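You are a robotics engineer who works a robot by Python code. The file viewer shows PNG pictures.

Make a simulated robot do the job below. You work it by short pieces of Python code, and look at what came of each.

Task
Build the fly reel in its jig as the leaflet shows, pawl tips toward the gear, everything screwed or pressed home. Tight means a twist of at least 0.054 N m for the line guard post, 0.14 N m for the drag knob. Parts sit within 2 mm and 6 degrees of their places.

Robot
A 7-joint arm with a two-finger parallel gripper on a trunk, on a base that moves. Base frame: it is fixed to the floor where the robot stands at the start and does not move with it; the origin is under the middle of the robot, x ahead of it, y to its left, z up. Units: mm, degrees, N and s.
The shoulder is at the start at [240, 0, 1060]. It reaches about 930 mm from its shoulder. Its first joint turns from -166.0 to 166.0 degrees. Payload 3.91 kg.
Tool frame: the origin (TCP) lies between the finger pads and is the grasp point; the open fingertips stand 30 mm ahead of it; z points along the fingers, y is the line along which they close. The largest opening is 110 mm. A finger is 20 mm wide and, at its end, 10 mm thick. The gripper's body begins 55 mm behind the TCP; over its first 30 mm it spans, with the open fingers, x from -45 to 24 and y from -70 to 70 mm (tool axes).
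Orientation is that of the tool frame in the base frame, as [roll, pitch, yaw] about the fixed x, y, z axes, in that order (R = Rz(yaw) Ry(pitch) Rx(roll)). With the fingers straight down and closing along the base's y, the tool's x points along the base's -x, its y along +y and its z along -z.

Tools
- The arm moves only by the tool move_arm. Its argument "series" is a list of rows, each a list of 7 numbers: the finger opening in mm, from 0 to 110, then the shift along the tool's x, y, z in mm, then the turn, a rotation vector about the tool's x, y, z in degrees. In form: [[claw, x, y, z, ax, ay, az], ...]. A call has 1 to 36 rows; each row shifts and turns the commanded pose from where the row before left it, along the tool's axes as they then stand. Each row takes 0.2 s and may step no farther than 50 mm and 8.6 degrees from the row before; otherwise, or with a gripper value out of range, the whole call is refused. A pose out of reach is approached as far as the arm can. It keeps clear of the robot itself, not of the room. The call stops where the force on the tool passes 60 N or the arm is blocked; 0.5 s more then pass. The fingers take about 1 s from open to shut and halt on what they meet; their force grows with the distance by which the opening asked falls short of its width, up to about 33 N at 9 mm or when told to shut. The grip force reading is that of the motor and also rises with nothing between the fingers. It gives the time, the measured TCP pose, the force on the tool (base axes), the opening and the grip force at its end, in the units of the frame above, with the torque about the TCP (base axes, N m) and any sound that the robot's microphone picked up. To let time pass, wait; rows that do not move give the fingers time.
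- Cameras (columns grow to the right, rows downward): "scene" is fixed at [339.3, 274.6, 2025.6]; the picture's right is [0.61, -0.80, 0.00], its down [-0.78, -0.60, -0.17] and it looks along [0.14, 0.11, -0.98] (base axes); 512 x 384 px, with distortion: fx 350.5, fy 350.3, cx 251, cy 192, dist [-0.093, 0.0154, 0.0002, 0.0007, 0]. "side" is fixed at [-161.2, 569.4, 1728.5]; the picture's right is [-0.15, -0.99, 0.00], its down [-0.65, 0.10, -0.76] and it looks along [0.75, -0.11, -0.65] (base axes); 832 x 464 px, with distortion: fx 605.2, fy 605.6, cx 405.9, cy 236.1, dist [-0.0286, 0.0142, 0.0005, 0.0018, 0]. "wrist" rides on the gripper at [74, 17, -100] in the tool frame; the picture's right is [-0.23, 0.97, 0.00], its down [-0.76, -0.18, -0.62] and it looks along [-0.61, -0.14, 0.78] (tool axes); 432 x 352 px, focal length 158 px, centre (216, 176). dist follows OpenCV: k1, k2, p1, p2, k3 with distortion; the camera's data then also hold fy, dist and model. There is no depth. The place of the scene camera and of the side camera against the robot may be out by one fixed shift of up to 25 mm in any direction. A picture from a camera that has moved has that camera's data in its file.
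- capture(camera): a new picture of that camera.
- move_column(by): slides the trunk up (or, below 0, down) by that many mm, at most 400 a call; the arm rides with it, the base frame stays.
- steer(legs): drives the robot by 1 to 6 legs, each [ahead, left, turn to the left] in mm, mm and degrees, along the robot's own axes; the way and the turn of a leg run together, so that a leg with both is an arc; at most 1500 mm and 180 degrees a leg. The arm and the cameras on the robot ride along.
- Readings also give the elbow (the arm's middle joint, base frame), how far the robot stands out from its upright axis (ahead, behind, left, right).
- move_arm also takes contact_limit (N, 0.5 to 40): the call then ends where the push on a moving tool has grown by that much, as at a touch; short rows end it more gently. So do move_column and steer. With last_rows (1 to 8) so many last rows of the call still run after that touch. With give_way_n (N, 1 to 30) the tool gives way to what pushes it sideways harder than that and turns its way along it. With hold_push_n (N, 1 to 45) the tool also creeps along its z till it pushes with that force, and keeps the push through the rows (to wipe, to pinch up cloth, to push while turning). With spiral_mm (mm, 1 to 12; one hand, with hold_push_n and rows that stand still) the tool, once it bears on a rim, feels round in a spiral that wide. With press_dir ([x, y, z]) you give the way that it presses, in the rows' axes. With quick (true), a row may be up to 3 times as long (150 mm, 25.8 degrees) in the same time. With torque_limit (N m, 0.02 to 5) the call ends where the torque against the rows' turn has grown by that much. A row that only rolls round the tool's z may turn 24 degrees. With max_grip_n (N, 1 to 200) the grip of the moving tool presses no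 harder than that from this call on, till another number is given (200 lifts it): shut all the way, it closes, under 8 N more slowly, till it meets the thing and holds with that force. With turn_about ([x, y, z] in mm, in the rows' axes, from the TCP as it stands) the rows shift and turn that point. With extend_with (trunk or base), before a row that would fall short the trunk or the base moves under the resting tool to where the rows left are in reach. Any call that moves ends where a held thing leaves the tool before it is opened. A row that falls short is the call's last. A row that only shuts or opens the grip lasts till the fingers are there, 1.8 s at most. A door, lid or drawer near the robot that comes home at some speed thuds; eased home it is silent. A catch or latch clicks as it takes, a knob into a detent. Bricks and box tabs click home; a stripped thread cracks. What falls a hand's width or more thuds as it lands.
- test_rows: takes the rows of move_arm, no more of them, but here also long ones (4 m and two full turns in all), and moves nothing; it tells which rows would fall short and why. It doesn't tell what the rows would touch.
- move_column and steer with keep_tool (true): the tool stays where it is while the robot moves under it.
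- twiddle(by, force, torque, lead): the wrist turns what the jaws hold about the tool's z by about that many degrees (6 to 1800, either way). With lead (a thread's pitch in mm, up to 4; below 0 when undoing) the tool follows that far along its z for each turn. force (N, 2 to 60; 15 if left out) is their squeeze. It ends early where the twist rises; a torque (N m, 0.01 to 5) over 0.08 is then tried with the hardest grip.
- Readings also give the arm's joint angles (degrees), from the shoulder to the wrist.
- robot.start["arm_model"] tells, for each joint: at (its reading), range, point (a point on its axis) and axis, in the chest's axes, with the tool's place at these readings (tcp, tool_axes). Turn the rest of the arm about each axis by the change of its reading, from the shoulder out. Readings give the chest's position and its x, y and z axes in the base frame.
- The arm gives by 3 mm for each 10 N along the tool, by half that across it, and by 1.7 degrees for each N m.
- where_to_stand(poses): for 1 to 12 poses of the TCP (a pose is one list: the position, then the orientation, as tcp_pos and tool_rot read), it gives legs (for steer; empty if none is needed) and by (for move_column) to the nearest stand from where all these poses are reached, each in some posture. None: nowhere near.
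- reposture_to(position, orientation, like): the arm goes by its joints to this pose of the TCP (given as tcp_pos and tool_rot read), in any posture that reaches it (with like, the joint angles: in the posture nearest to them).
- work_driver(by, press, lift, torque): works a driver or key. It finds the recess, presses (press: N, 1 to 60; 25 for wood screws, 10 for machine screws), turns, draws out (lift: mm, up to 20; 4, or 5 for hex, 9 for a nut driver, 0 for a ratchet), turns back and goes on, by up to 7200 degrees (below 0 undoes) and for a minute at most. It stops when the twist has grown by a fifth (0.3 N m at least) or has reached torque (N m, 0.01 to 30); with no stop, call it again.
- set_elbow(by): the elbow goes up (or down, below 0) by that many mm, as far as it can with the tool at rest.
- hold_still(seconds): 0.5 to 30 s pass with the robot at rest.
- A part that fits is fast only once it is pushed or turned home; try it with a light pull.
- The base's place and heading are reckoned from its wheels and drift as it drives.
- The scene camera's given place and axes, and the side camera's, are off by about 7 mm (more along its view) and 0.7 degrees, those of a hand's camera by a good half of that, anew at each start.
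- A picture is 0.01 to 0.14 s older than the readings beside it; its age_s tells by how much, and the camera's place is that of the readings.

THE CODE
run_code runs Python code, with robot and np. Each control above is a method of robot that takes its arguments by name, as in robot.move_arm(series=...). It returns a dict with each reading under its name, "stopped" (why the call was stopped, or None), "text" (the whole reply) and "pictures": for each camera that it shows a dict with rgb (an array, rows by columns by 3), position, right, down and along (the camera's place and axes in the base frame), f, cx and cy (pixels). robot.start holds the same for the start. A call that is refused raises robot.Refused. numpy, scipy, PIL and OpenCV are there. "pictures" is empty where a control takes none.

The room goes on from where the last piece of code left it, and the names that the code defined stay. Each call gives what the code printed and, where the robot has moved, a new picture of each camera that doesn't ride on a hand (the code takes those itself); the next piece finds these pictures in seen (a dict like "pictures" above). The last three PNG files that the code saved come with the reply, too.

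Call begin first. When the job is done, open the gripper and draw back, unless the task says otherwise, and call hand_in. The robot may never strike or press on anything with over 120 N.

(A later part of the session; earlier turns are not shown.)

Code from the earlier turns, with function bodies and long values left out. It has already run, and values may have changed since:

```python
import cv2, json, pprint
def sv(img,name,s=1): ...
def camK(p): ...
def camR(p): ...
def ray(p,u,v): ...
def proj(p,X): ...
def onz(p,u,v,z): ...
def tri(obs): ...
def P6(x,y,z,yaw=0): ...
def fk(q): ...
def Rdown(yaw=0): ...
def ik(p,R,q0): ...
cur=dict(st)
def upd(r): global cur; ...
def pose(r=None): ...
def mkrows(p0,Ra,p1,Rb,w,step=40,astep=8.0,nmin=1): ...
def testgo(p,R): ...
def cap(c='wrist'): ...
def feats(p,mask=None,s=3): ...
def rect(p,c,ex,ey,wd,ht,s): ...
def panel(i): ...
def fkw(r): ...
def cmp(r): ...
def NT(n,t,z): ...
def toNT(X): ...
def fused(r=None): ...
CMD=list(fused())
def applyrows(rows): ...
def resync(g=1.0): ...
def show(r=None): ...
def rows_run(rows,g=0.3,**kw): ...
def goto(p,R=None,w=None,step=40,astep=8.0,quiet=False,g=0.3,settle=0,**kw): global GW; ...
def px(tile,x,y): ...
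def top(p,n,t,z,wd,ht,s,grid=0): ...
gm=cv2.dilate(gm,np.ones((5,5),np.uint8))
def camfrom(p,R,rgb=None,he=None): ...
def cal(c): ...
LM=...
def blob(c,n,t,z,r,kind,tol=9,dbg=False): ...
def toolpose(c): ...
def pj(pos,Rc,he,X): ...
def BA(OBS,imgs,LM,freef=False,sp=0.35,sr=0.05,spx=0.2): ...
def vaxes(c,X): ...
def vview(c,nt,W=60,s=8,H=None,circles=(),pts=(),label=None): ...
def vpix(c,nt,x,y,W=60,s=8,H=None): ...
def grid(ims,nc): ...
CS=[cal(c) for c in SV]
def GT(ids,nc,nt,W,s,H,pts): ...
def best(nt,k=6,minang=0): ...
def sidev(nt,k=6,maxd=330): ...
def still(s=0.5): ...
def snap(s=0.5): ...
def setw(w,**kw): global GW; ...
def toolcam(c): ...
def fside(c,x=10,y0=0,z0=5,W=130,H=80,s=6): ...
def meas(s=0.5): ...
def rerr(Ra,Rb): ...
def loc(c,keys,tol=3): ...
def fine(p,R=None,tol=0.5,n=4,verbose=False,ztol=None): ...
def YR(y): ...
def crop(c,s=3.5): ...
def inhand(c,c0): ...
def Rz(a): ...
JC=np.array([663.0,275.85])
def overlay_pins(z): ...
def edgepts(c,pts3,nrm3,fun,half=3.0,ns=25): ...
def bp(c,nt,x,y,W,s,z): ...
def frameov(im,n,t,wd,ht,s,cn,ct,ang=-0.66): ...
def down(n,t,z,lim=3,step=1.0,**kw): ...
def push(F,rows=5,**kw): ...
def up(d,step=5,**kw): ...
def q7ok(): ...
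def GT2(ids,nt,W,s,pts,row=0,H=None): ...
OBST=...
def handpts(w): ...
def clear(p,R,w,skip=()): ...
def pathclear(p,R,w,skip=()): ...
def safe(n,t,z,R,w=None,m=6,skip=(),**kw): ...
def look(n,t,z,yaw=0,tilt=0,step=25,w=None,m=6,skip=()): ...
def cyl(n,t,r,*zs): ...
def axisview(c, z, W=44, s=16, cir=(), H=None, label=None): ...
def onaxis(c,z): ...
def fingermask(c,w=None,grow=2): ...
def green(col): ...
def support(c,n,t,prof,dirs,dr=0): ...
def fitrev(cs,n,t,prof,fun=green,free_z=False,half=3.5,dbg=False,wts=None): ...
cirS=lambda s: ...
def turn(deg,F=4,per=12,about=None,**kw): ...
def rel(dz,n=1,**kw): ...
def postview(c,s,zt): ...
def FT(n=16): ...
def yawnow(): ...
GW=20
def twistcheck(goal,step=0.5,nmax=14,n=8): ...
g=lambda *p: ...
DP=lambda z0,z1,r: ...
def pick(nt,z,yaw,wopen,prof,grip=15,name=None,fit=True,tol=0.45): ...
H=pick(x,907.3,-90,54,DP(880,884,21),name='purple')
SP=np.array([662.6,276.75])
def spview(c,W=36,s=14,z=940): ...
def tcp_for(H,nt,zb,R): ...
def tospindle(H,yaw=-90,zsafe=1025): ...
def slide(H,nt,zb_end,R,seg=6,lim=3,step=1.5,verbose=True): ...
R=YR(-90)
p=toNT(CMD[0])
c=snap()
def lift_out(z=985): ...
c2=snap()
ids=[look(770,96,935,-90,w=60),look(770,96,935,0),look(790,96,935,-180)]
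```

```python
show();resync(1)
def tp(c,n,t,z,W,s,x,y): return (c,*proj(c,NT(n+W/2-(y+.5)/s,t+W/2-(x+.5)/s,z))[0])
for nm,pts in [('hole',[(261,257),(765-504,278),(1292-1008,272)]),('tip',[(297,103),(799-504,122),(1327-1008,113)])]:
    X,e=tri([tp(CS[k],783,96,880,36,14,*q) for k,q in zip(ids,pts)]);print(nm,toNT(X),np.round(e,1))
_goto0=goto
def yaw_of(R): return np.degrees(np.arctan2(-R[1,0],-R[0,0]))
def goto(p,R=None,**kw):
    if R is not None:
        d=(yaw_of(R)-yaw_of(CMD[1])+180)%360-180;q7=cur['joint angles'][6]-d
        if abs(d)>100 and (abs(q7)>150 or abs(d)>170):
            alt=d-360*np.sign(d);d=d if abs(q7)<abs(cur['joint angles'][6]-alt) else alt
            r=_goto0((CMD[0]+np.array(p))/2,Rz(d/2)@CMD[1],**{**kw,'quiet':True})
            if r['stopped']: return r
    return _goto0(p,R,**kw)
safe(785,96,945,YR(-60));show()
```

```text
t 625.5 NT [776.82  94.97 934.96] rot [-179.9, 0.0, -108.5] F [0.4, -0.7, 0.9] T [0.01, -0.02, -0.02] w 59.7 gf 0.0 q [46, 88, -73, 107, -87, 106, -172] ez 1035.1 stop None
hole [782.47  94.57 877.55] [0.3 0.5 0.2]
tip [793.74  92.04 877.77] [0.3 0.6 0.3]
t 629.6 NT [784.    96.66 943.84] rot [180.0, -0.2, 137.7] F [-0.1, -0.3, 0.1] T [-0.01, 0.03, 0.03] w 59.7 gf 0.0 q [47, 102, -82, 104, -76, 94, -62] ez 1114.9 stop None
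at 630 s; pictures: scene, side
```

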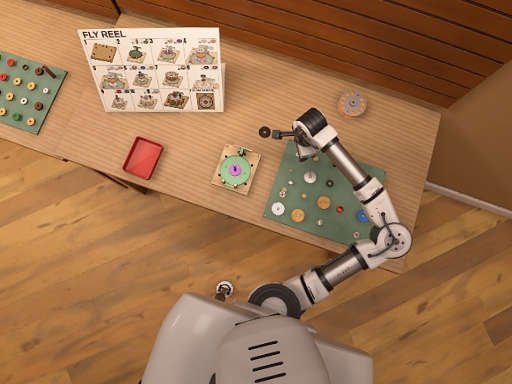

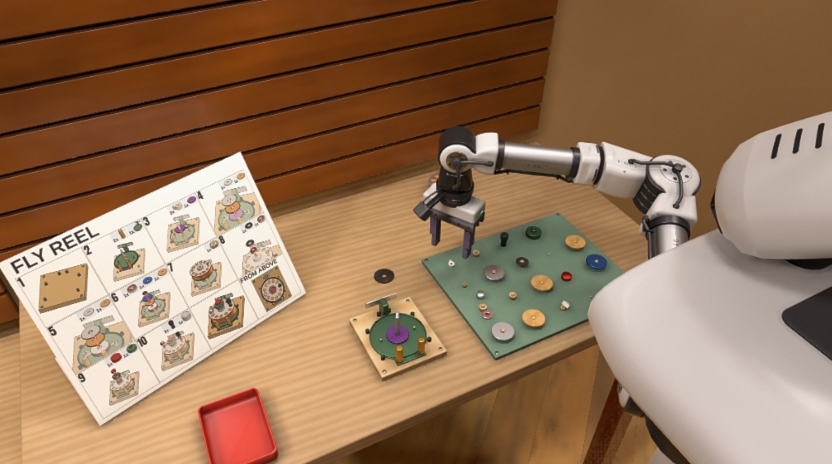

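```python
def pawl_outline(n,t,z,ang,r=6.5,L=11.6):
    a=np.radians(ang);P=[]
    for x in np.linspace(0.95,2*np.pi-0.95,26): P.append(NT(n+r*np.cos(a+x),t+r*np.sin(a+x),z))
    tip=NT(n+L*np.cos(a),t+L*np.sin(a),z)
    P+=[P[0]+(tip-P[0])*s for s in np.linspace(0,1,7)]+[P[25]+(tip-P[25])*s for s in np.linspace(0,1,7)]
    for x in np.linspace(0,2*np.pi,16): P.append(NT(n+2.4*np.cos(x),t+2.4*np.sin(x),z))
    return np.array(P)
PW2=np.array([782.5,94.6]);R=YR(-12.0)
tg=toNT(NT(*PW2,0)-R@np.array([-1.3,0,0]))[:2]
safe(*tg,925,R,w=26)
fine(NT(*tg,906),R)
down(*tg,899,lim=2,step=0.5);zm=toNT(fused()[0])[2]
c=fine(NT(*tg,zm+0.7),R,ztol=0.4);show()
sv(vview(c,(*PW2,877),36,20,circles=[pawl_outline(*PW2,877.6,-12.65)]),'a.png')
```

```text
fine 3 err [ 0.   -0.35 -0.09] [ 0.01 -0.1  -0.19] img 106
t 640.0 NT [782.11  93.99 898.76] rot [-180.0, 0.1, -174.6] F [-0.1, -0.6, 0.1] T [0.04, 0.0, -0.02] w 25.8 gf 0.0 q [48, 95, -85, 107, -83, 93, -108] ez 1080.4 stop stopped in row 14: the force on the tool changed by as much as was asked; the commanded pose now lies on the row's line, as far along as the tool got
fine 4 err [0.47 0.81 0.26] [ 0.04 -0.08 -0.17] img 107
t 644.4 NT [781.37  95.77 899.65] rot [-180.0, 0.1, -174.6] F [-0.9, 0.4, -0.3] T [0.0, -0.01, 0.0] w 25.8 gf 0.1 q [48, 96, -85, 107, -83, 93, -108] ez 1079.5 stop None
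at 644 s; pictures: scene, side, a.png
```

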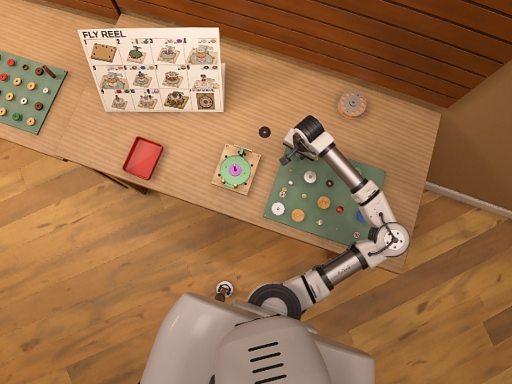

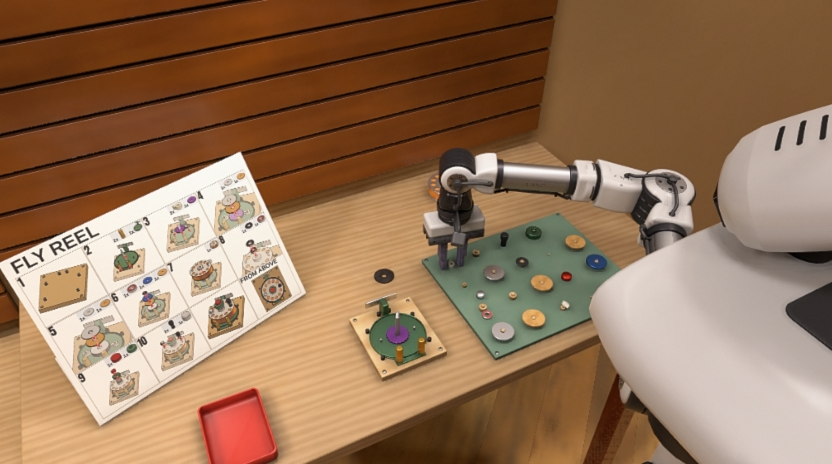

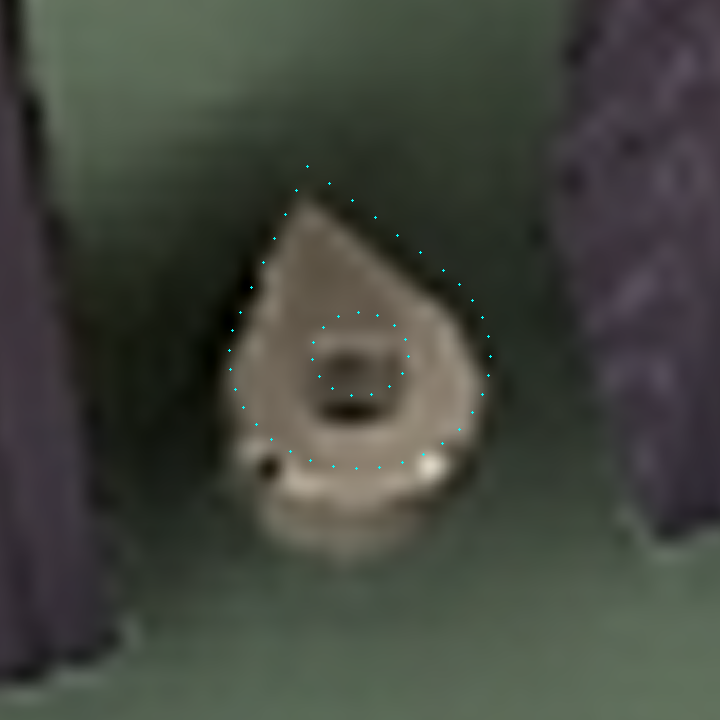

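```python
for k in range(102,108):
    c=CS[k];out=[]
    for key in ('standF','silverF','black','corkM','corkN','silverN','red','j3','j4'):
        v=LM[key];uv=proj(c,NT(*v[:3]))[0]
        if (NT(*v[:3])-c['position'])@c['along']<30 or not(0<uv[0]<432 and 0<uv[1]<220): continue
        gm_=gm;gm=fingermask(c);b=blob(c,*v,tol=5);gm=gm_
        if b: out.append((key,(toNT(onz(c,*b[0],v[2]))-v[:3])[:2]))
    r=c['state'];print(k,toNT(c['tp']),'fk-read',toNT(fkw(r)[0]-pose(r)[0]),out)
sv(np.hstack([np.vstack([top(CS[k],783,96,z,30,30,8,5) for z in (877.6,875.5)]) for k in (18,27,103,104,106,107)]),'a.png')
```

```text
102 [661.57 277.34 985.17] fk-read [-1.93  0.85 -0.27] []
103 [771.66  96.5  935.62] fk-read [0.1  0.97 0.49] [('standF', array([0.2 , 0.13])), ('silverN', array([-0.64, -0.03]))]
104 [769.97  96.63 935.42] fk-read [-0.26  0.41 -0.18] [('silverF', array([-0.38,  0.51])), ('black', array([-0.5 ,  1.27]))]
105 [777.    95.18 935.11] fk-read [-0.38 -1.2   0.09] [('standF', array([-0.18, -0.4 ]))]
106 [781.23  94.54 905.91] fk-read [-0.84  0.64 -1.25] [('silverF', array([-0.66,  0.88])), ('black', array([-0.63,  3.35]))]
107 [781.7   95.69 899.71] fk-read [-1.65  0.01 -0.85] [('silverF', array([-0.62,  1.87]))]
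at 644 s; pictures: a.png
```

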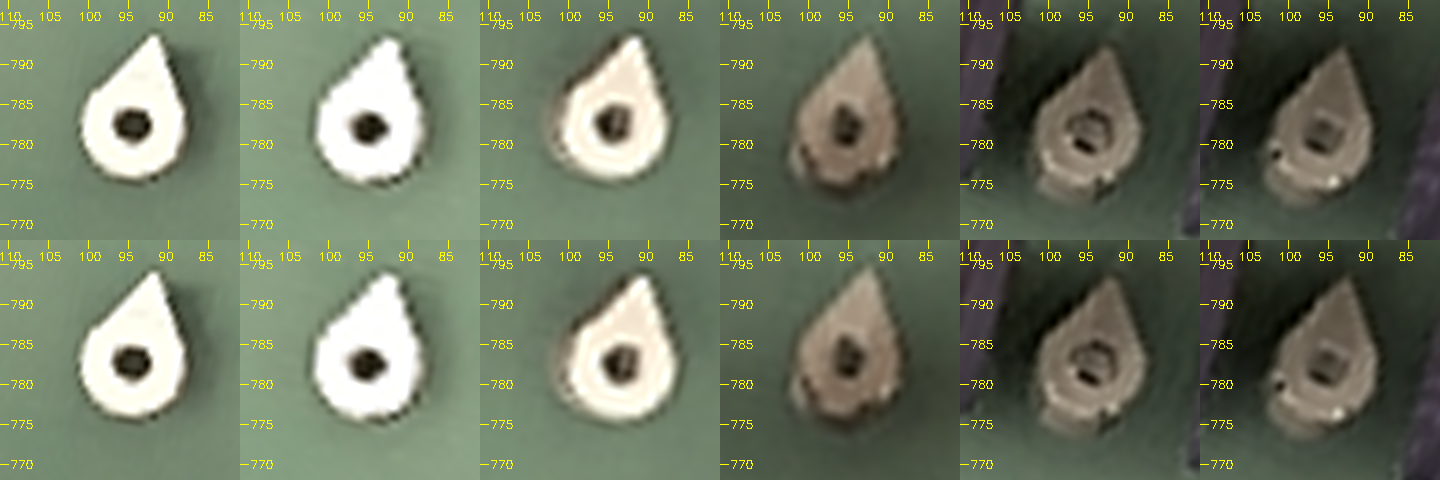

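```python
def tview(c,z,W=36,s=20,x0=0,y0=0,circles=(),grid_=True):
    # plane z=const in the tool frame; picture up = tool -x, right = tool -y
    im=rect(toolcam(c),np.array([x0,y0,z],float),np.array([0,-1.,0]),np.array([-1.,0,0]),W,W,s).copy()
    to=lambda x,y:(int(round((W/2-(y-y0))*s-.5)),int(round((W/2+(x-x0))*s-.5)))
    cv2.drawMarker(im,to(0,0),(255,0,0),cv2.MARKER_CROSS,11,1)
    for cx,cy,r in circles:
        for a in np.linspace(0,2*np.pi,36): cv2.circle(im,to(cx+r*np.cos(a),cy+r*np.sin(a)),1,(0,255,255),-1)
    return im
def txy(px,py,W=36,s=20): return np.array([(py+.5)/s-W/2,W/2-(px+.5)/s])
setw(17);setw(0,max_grip_n=12);c3=snap();show()
up(8,step=2,g=0);up(25,step=10);c4=snap();show()
sv(np.hstack([tview(k,24.7) for k in (c3,c4)]),'a.png')
```

```text
t 646.6 NT [781.38  95.8  899.65] rot [-180.0, 0.1, -174.6] F [-0.3, -0.4, -0.9] T [0.01, -0.01, -0.03] w 13.1 gf 10.0 q [48, 96, -85, 107, -83, 93, -108] ez 1081.3 stop None
t 649.2 NT [781.39  96.98 934.69] rot [-180.0, 0.1, -174.6] F [-0.6, 0.4, 0.5] T [-0.01, 0.0, -0.01] w 13.1 gf 9.9 q [47, 98, -82, 106, -81, 95, -108] ez 1103.1 stop None
at 649 s; pictures: scene, side, a.png
```

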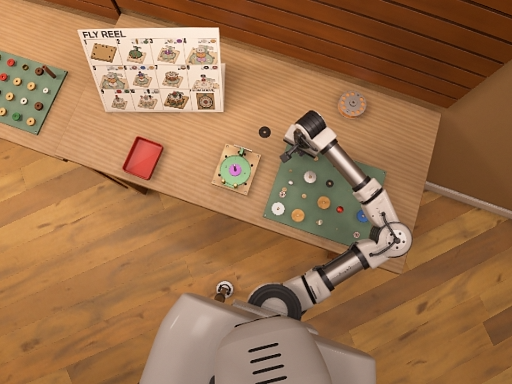

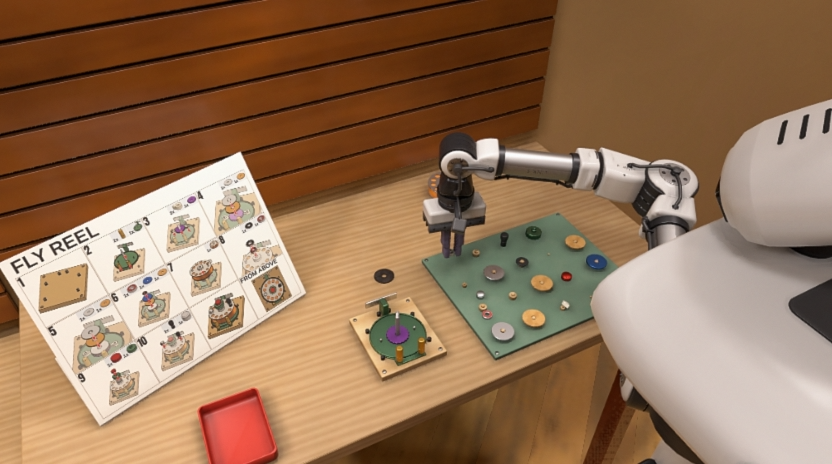

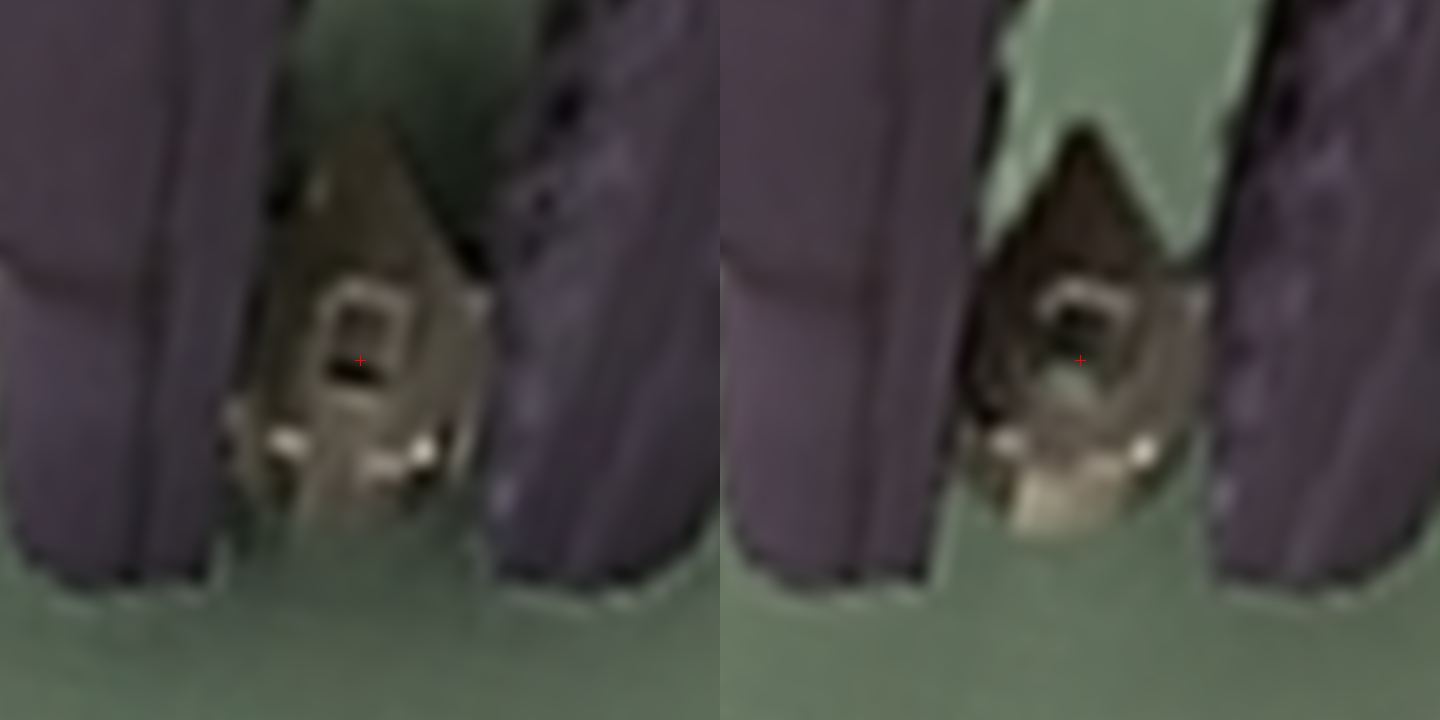

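```python
OBST.pop('pawl2');OBST['gear']=(*SP,21,884);OBST['postL']=(611.1,300,7,916);OBST['postR']=(609.7,258,7,916);OBST['spindle']=(*SP,4,943)
OBST['foot']=(736,275,12,907)
for k,tv in enumerate((243,255,295,307)): OBST['foot%d'%k]=(736,tv,5,907)
OBST['stem']=(720,275,8,907)
HP={'off':np.array([-0.5,-0.1,30.1])}
PINL=np.array([663.9,309.7]);PINR=np.array([661.4,244.0])
R=YR(-91.6)
p=toNT(CMD[0]);safe(p[0],p[1],1000,CMD[1]);safe(*PINL,1000,R)
safe(*PINL,945,R,step=10)
c1=fine(tcp_for(HP,PINL,908,R),R);show()
def pinview(c,P,W=30,s=22): return vview(c,(*P,885),W,s,circles=[(*P,886.5,1.6),(*P,878.7,2)])
sv(pinview(c1,PINL),'a.png')
```

```text
fine 1 err [0.21 0.32 0.43] [-0.18  0.06 -0.15] img 110
t 657.1 NT [664.13 310.3  938.32] rot [-179.9, 0.2, 105.9] F [0.3, 0.2, -0.1] T [0.0, -0.01, 0.02] w 13.1 gf 10.0 q [21, 106, -87, 113, -75, 86, 4] ez 1154.9 stop None
at 657 s; pictures: scene, side, a.png
```

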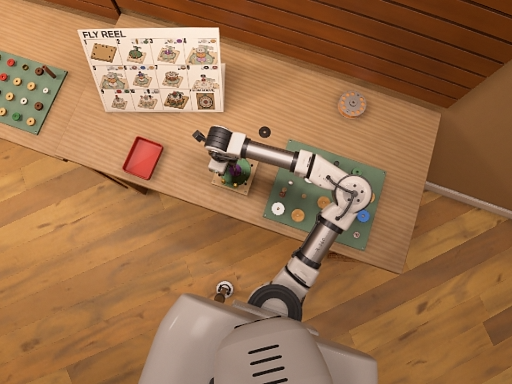

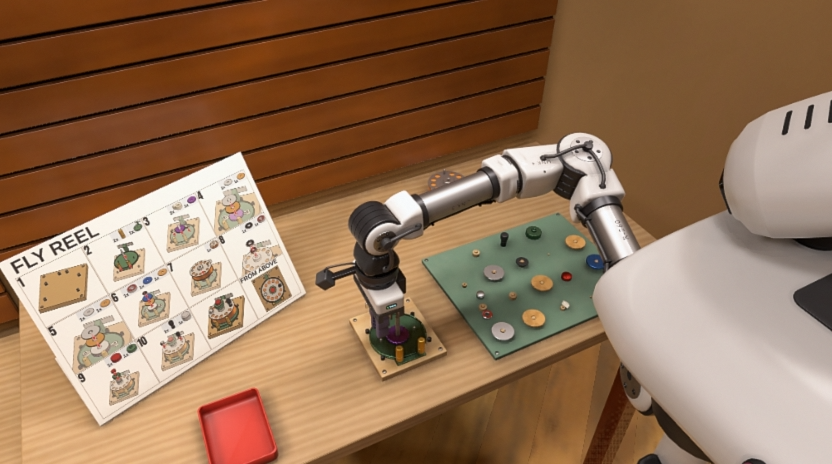

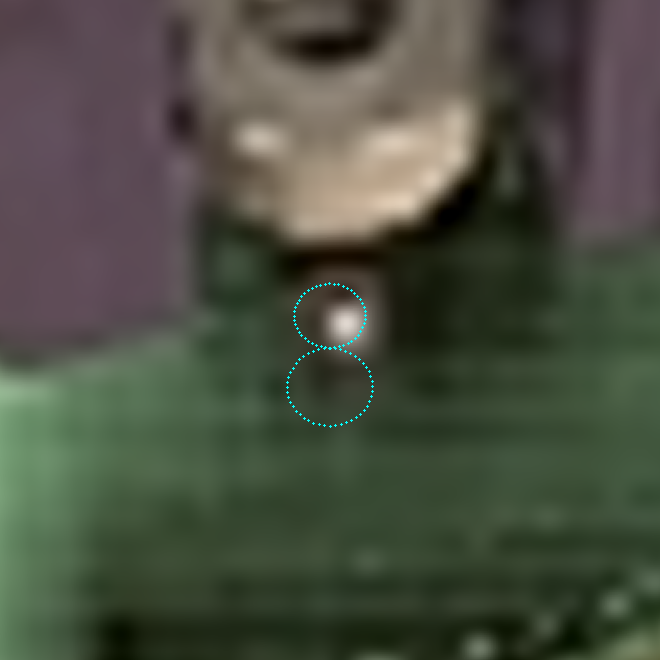

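```python
PINL=np.array([663.65,309.6])
c2=fine(tcp_for(HP,PINL,889,R),R,tol=0.35,n=6)
b,stp=slide(HP,PINL,876.5,R,seg=2.5,lim=2.5,step=0.6)
c3=snap();show()
sv(np.hstack([tview(k,24.0) for k in (c2,c3)]),'a.png')
```

```text
fine 6 err [-0.92 -0.29  0.94] [-0.13  0.04 -0.16] img 111
   bottom [662.75 309.86 886.52] F [0.6, -0.1, 0.5] 
   bottom [663.62 309.75 885.96] F [-0.1, 0.0, 0.5] STOP
t 666.6 NT [663.77 310.55 916.1 ] rot [-179.9, 0.2, 105.9] F [-0.3, -0.3, 0.4] T [0.02, 0.04, 0.01] w 13.1 gf 10.1 q [21, 104, -90, 114, -77, 85, 4] ez 1149.3 stop None
at 667 s; pictures: scene, side, a.png
```

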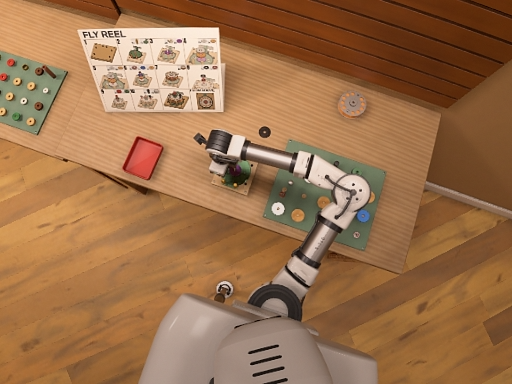

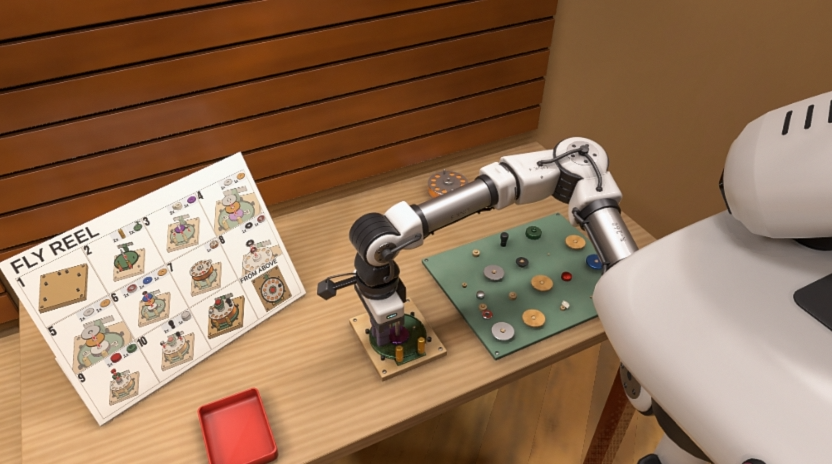

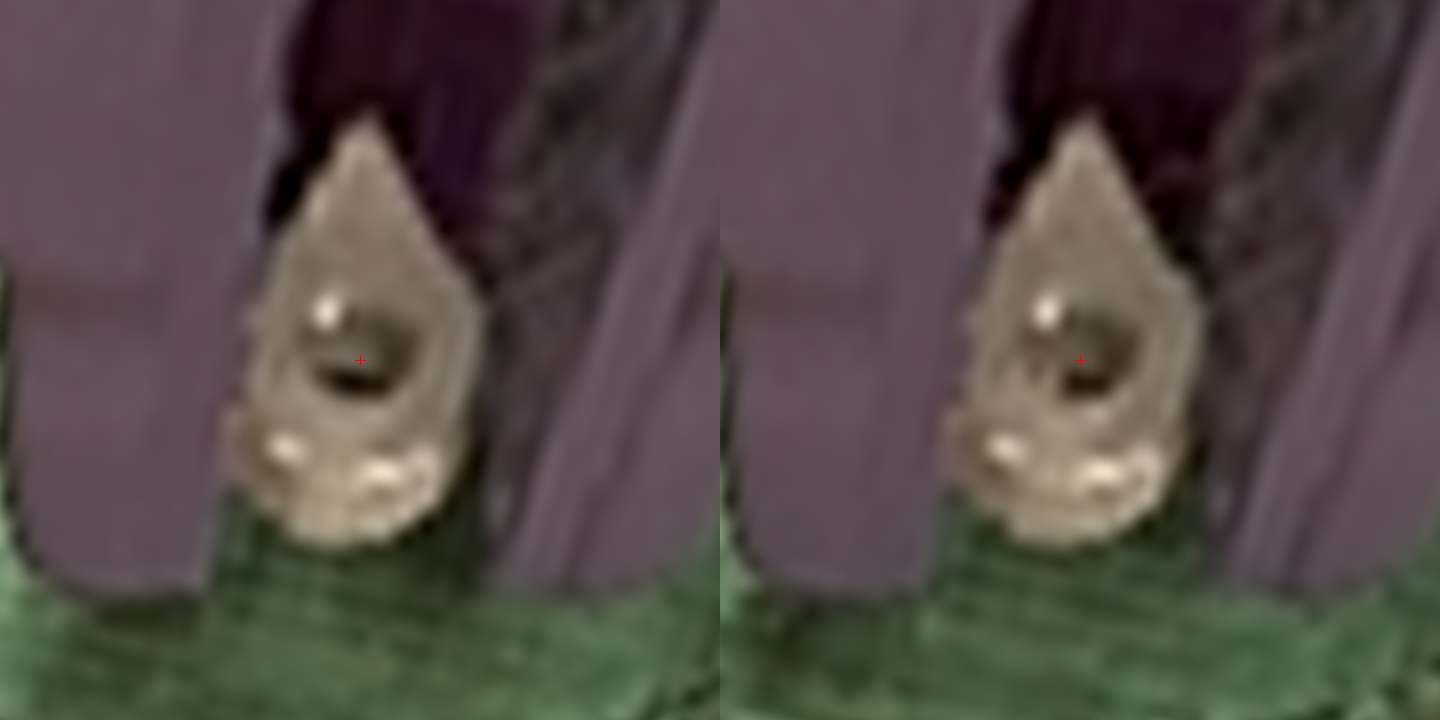

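```python
setw(0,max_grip_n=200)
r=upd(robot.move_arm(series=[[0,0,0,0,0,0,0]]*3,hold_push_n=8,spiral_mm=2));print(r['text'].split('\n')[-3:]);resync(1);show()
m,Rm=fused();print('bottom',toNT(m+Rm@HP['off']))
c3=snap();sv(tview(c3,24.0),'a.png')
```

```text
['chest position: [177.6, 108.0, 1059.1]', 'chest axes: [[0.9523, 0.3053, 0.0001], [-0.3053, 0.9523, -0.0001], [-0.0001, 0.0001, 1.0]]', 'stopped in row 3: it sank and bears again, or is held from two sides; the commanded pose is now the measured one']
t 674.2 NT [663.16 306.64 909.29] rot [-180.0, -1.1, 106.0] F [-1.1, 1.4, 0.1] T [0.03, 0.02, 0.0] w 12.2 gf 28.5 q [22, 103, -90, 115, -78, 83, 4] ez 1143.6 stop stopped in row 3: it sank and bears again, or is held from two sides; the commanded pose is now the measured one
bottom [663.05 306.71 879.19]
at 675 s; pictures: scene, side, a.png
```

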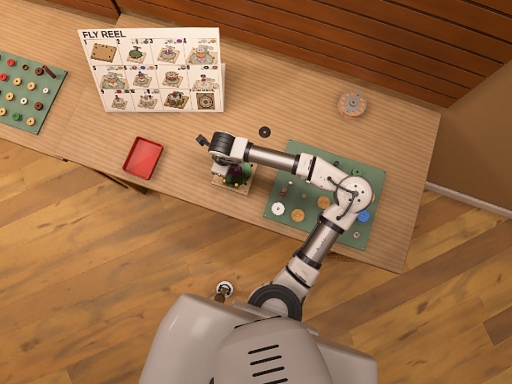

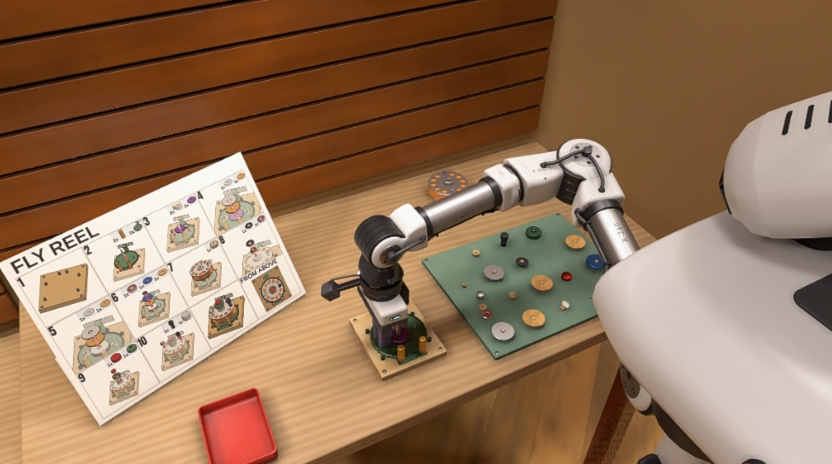

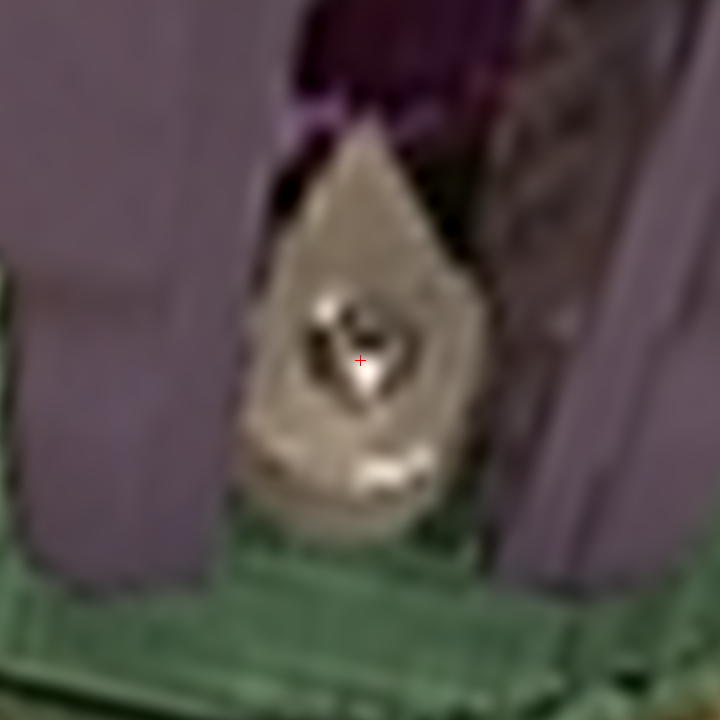

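```python
push(6,rows=4);m,Rm=fused();print('bottom',toNT(m+Rm@HP['off']))
rel(1.6);setw(24);resync(1)
p=toNT(CMD[0]);goto(NT(p[0],p[1],925),step=4,quiet=True,g=1);goto(NT(p[0],p[1],990),YR(-91.6),step=15,quiet=True,g=1)
ids=[look(650,276,985,-180,w=110),look(650,250,985,-90),look(650,276,985,0),look(650,300,985,60)]
sv(grid([vview(CS[k],(660,276,890),130,5.5,110,label=k) for k in ids],2),'a.png')
sv(np.hstack([frameov(top(CS[k],668,276,880,140,170,5.5),668,276,140,170,5.5,*JC) for k in ids[1:3]]),'b.png')
```

```text
t 675.7 NT [662.61 306.83 909.05] rot [179.9, -1.1, 106.0] F [-1.0, 2.3, 6.3] T [0.05, 0.02, -0.02] w 12.2 gf 28.7 q [22, 103, -90, 115, -78, 83, 4] ez 1143.6 stop None
bottom [662.55 306.9  878.95]
t 676.6 NT [662.68 306.93 909.29] rot [-180.0, -1.1, 106.0] F [-1.9, 3.2, 2.3] T [0.07, 0.03, -0.01] w 12.2 gf 29.1 q [22, 103, -90, 115, -78, 83, 4] ez 1143.6 stop None
   mean F [-1.84, 2.4, 2.39]
114 (650, 276, 985, -180) [ 28. 110. -81. 117. -68.  89.  90.] 1187.1
115 (650, 250, 985, -90) [ 31. 102. -76. 120. -73.  96.   2.] 1139.1
116 (650, 276, 985, 0) [ 26. 100. -75. 117. -75.  98. -86.] 1131.2
117 (650, 300, 985, 60) [  21.   98.  -75.  114.  -76.  100. -144.] 1117.0
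at 697 s; pictures: scene, side, a.png, b.png
```

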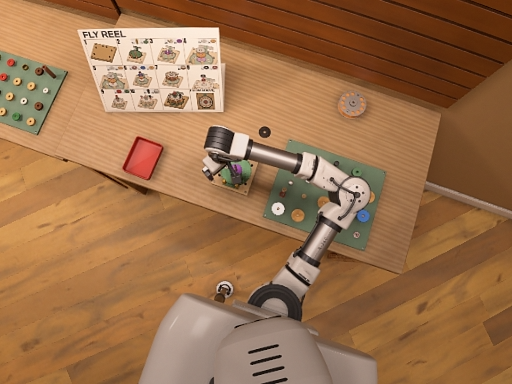

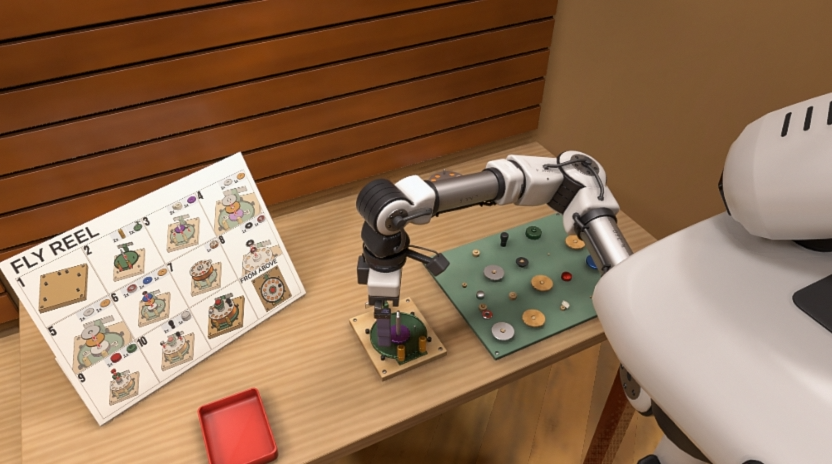

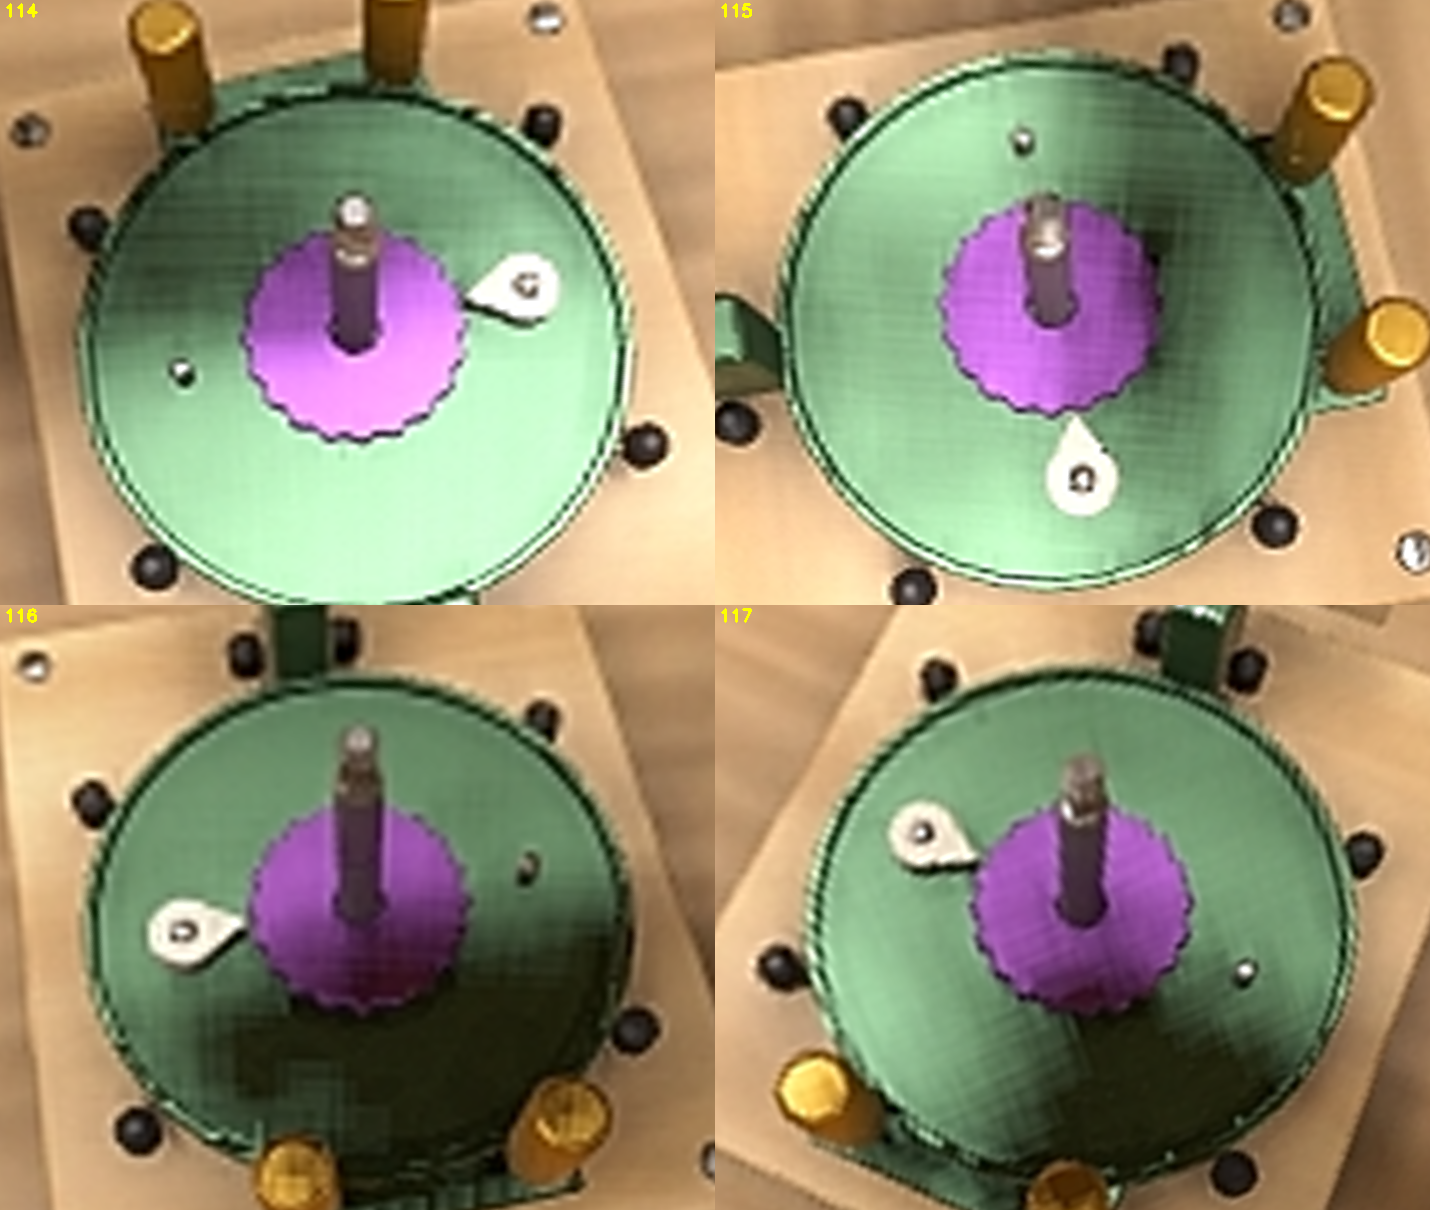

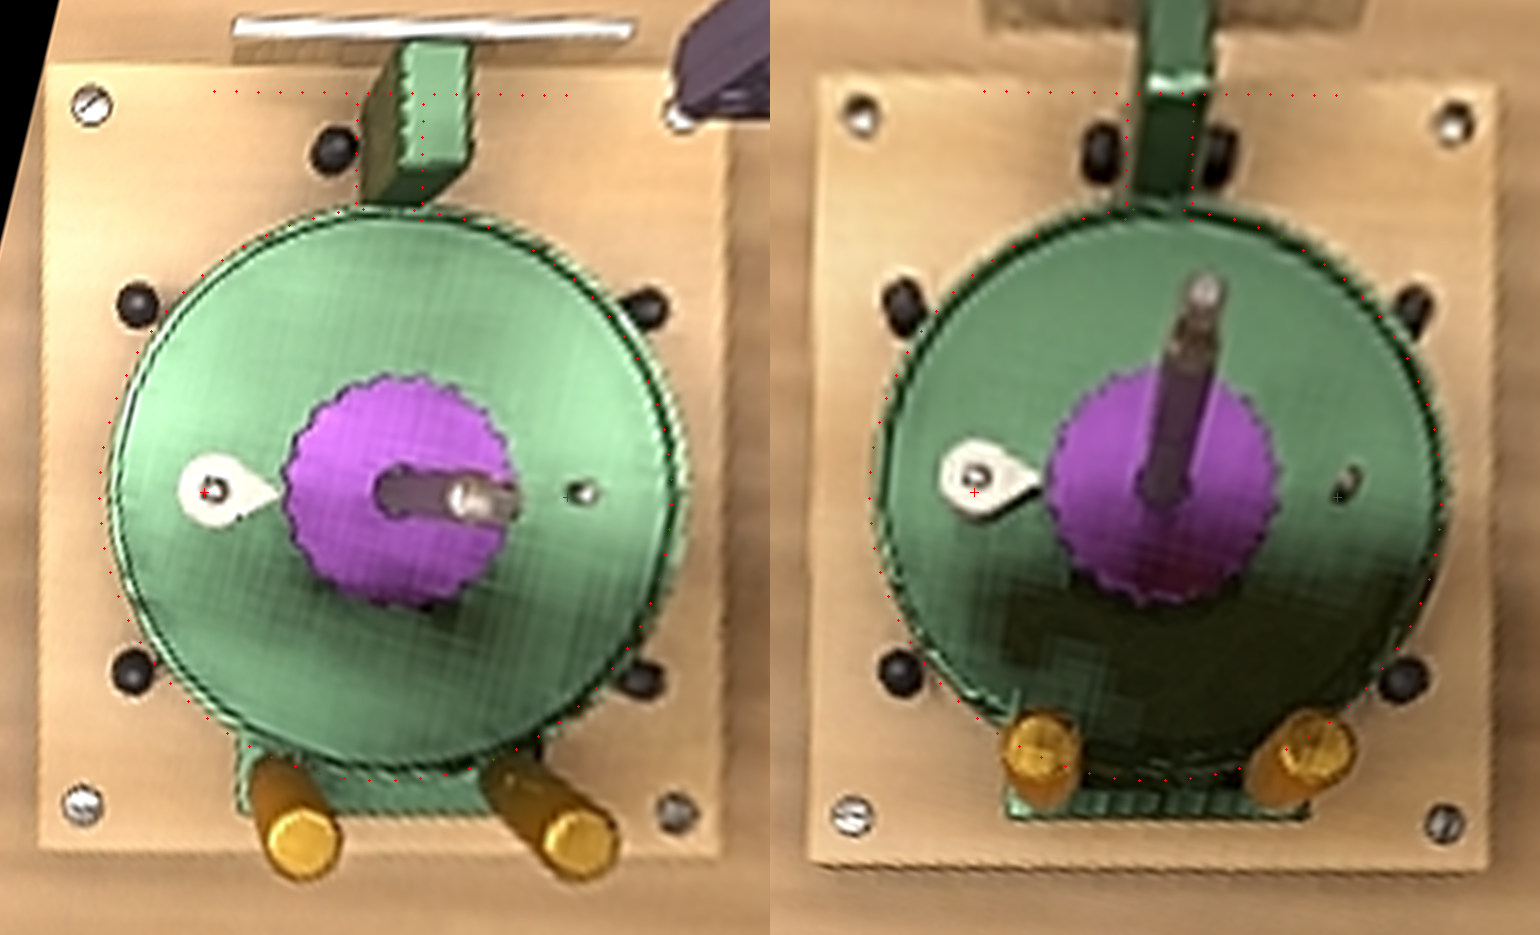

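```python
safe(650,200,1000,YR(0),w=70)
PW1=(583,-42,878)
ids=[look(600,-42,940,0),look(590,-50,945,-45),look(585,-62,945,-90),look(575,-50,945,-135),look(575,-42,945,-180),look(580,-42,945,-235)]
sv(grid([vview(CS[k],PW1,36,14,label=k) for k in ids],3),'a.png')
```

```text
118 (600, -42, 940, 0) [  86.   94.  -75.  139.  -76.   97. -125.] 1094.2
119 (590, -50, 945, -45) [ 90. 100. -75. 139. -72.  92. -84.] 1124.9
120 (585, -62, 945, -90) [ 93. 105. -77. 139. -71.  87. -43.] 1155.7
121 (575, -50, 945, -135) [ 94. 109. -77. 142. -68.  83.   3.] 1180.0
122 (575, -42, 945, -180) [ 93. 109. -77. 142. -68.  83.  50.] 1182.9
123 (580, -42, 945, -235) [ 92. 109. -78. 141. -68.  82. 104.] 1186.0
at 717 s; pictures: scene, side, a.png
```

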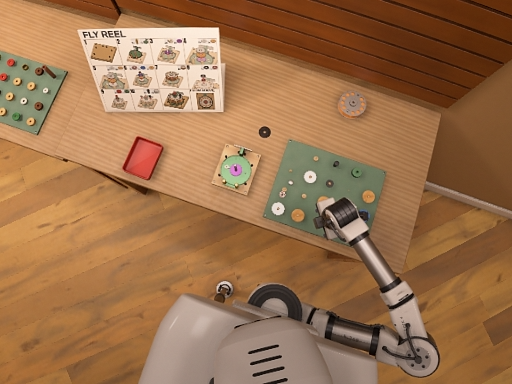

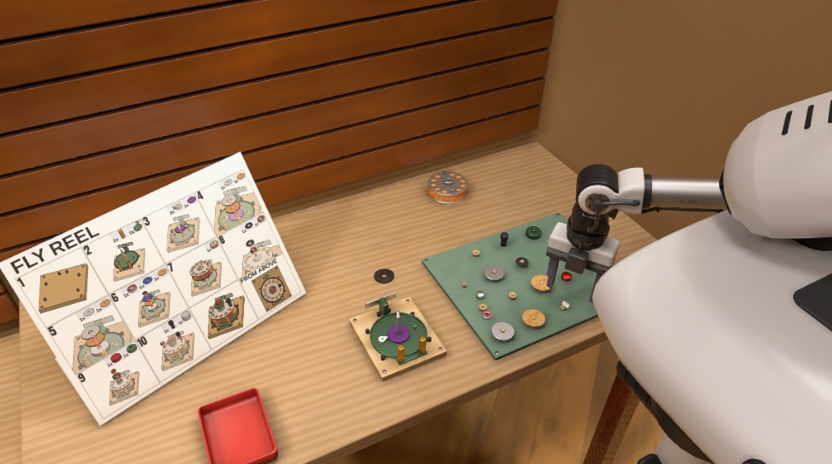

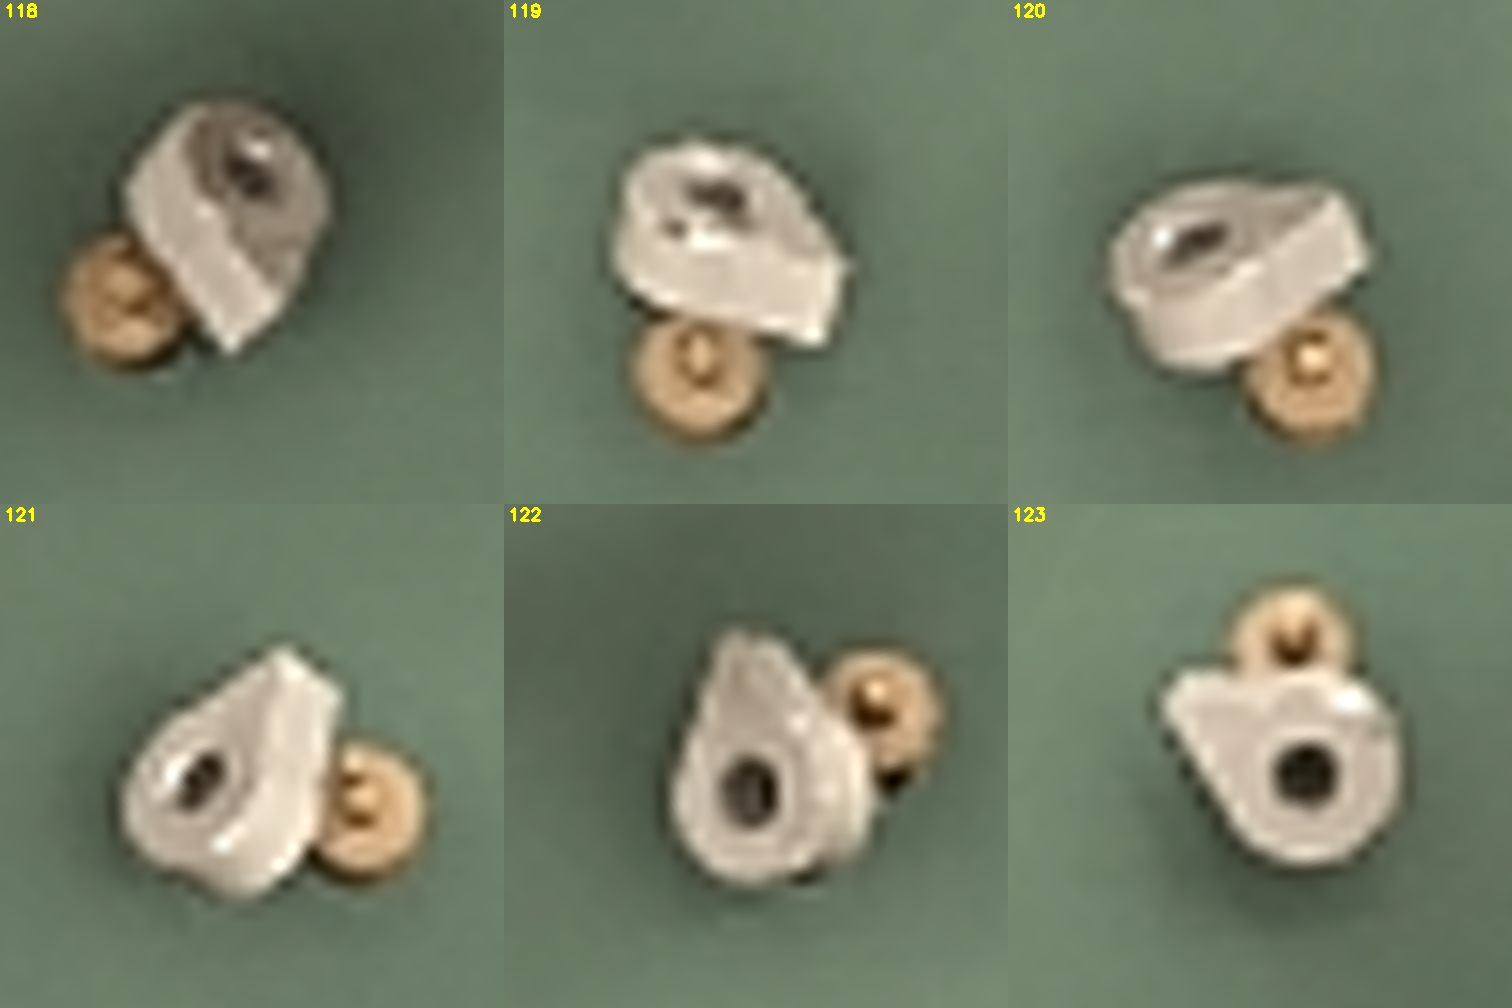

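```python
g=lambda *p:GT(ids,3,PW1,36,14,36,p)
hc=g((250,168),(716,197),(1198,241),(200,779),(750,791),(1306,772));print('hole',hc)
tt=g((281,305),(846,263),(1340,192),(285,649),(736,630),(1163,707));print('tip top',tt)
tb=g((232,353),(821,346),(1371,256),(343,696));print('tip bottom',tb)
pg=g((124,290),(699,352),(1310,355),(361,796),(876,694),(1294,620));print('peg top',pg)
print('stand centre',g((126,298),(699,367),(1312,369),(361,807),(877,710)))
nr=tt[0]-tb[0];print('thick',np.linalg.norm(nr),nr/np.linalg.norm(nr));print('tip dir',tt[0]-hc[0])
sv(np.hstack([top(CS[k],583,-42,878,36,36,14,5) for k in (2,16,24)]),'a.png')
```

```text
hole (array([587.13, -43.42, 881.74]), array([0.6, 0.5, 0.2, 0.4, 0.3, 0.2]))
tip top (array([576.43, -42.3 , 883.92]), array([0.4, 0.4, 0.5, 0.4, 1.1, 0.8]))
tip bottom (array([575.86, -38.3 , 878.3 ]), array([0.3, 0.5, 0.4, 0.2]))
peg top (array([582.42, -32.77, 881.  ]), array([0.5, 0.2, 0.5, 0.9, 0.5, 0.3]))
stand centre (array([582.46, -32.73, 877.93]), array([0.3, 0.3, 0.3, 0.7, 0.5]))
thick 6.926805317864209 [ 0.08 -0.58  0.81]
tip dir [-10.7    1.11   2.18]
at 717 s; pictures: a.png
```

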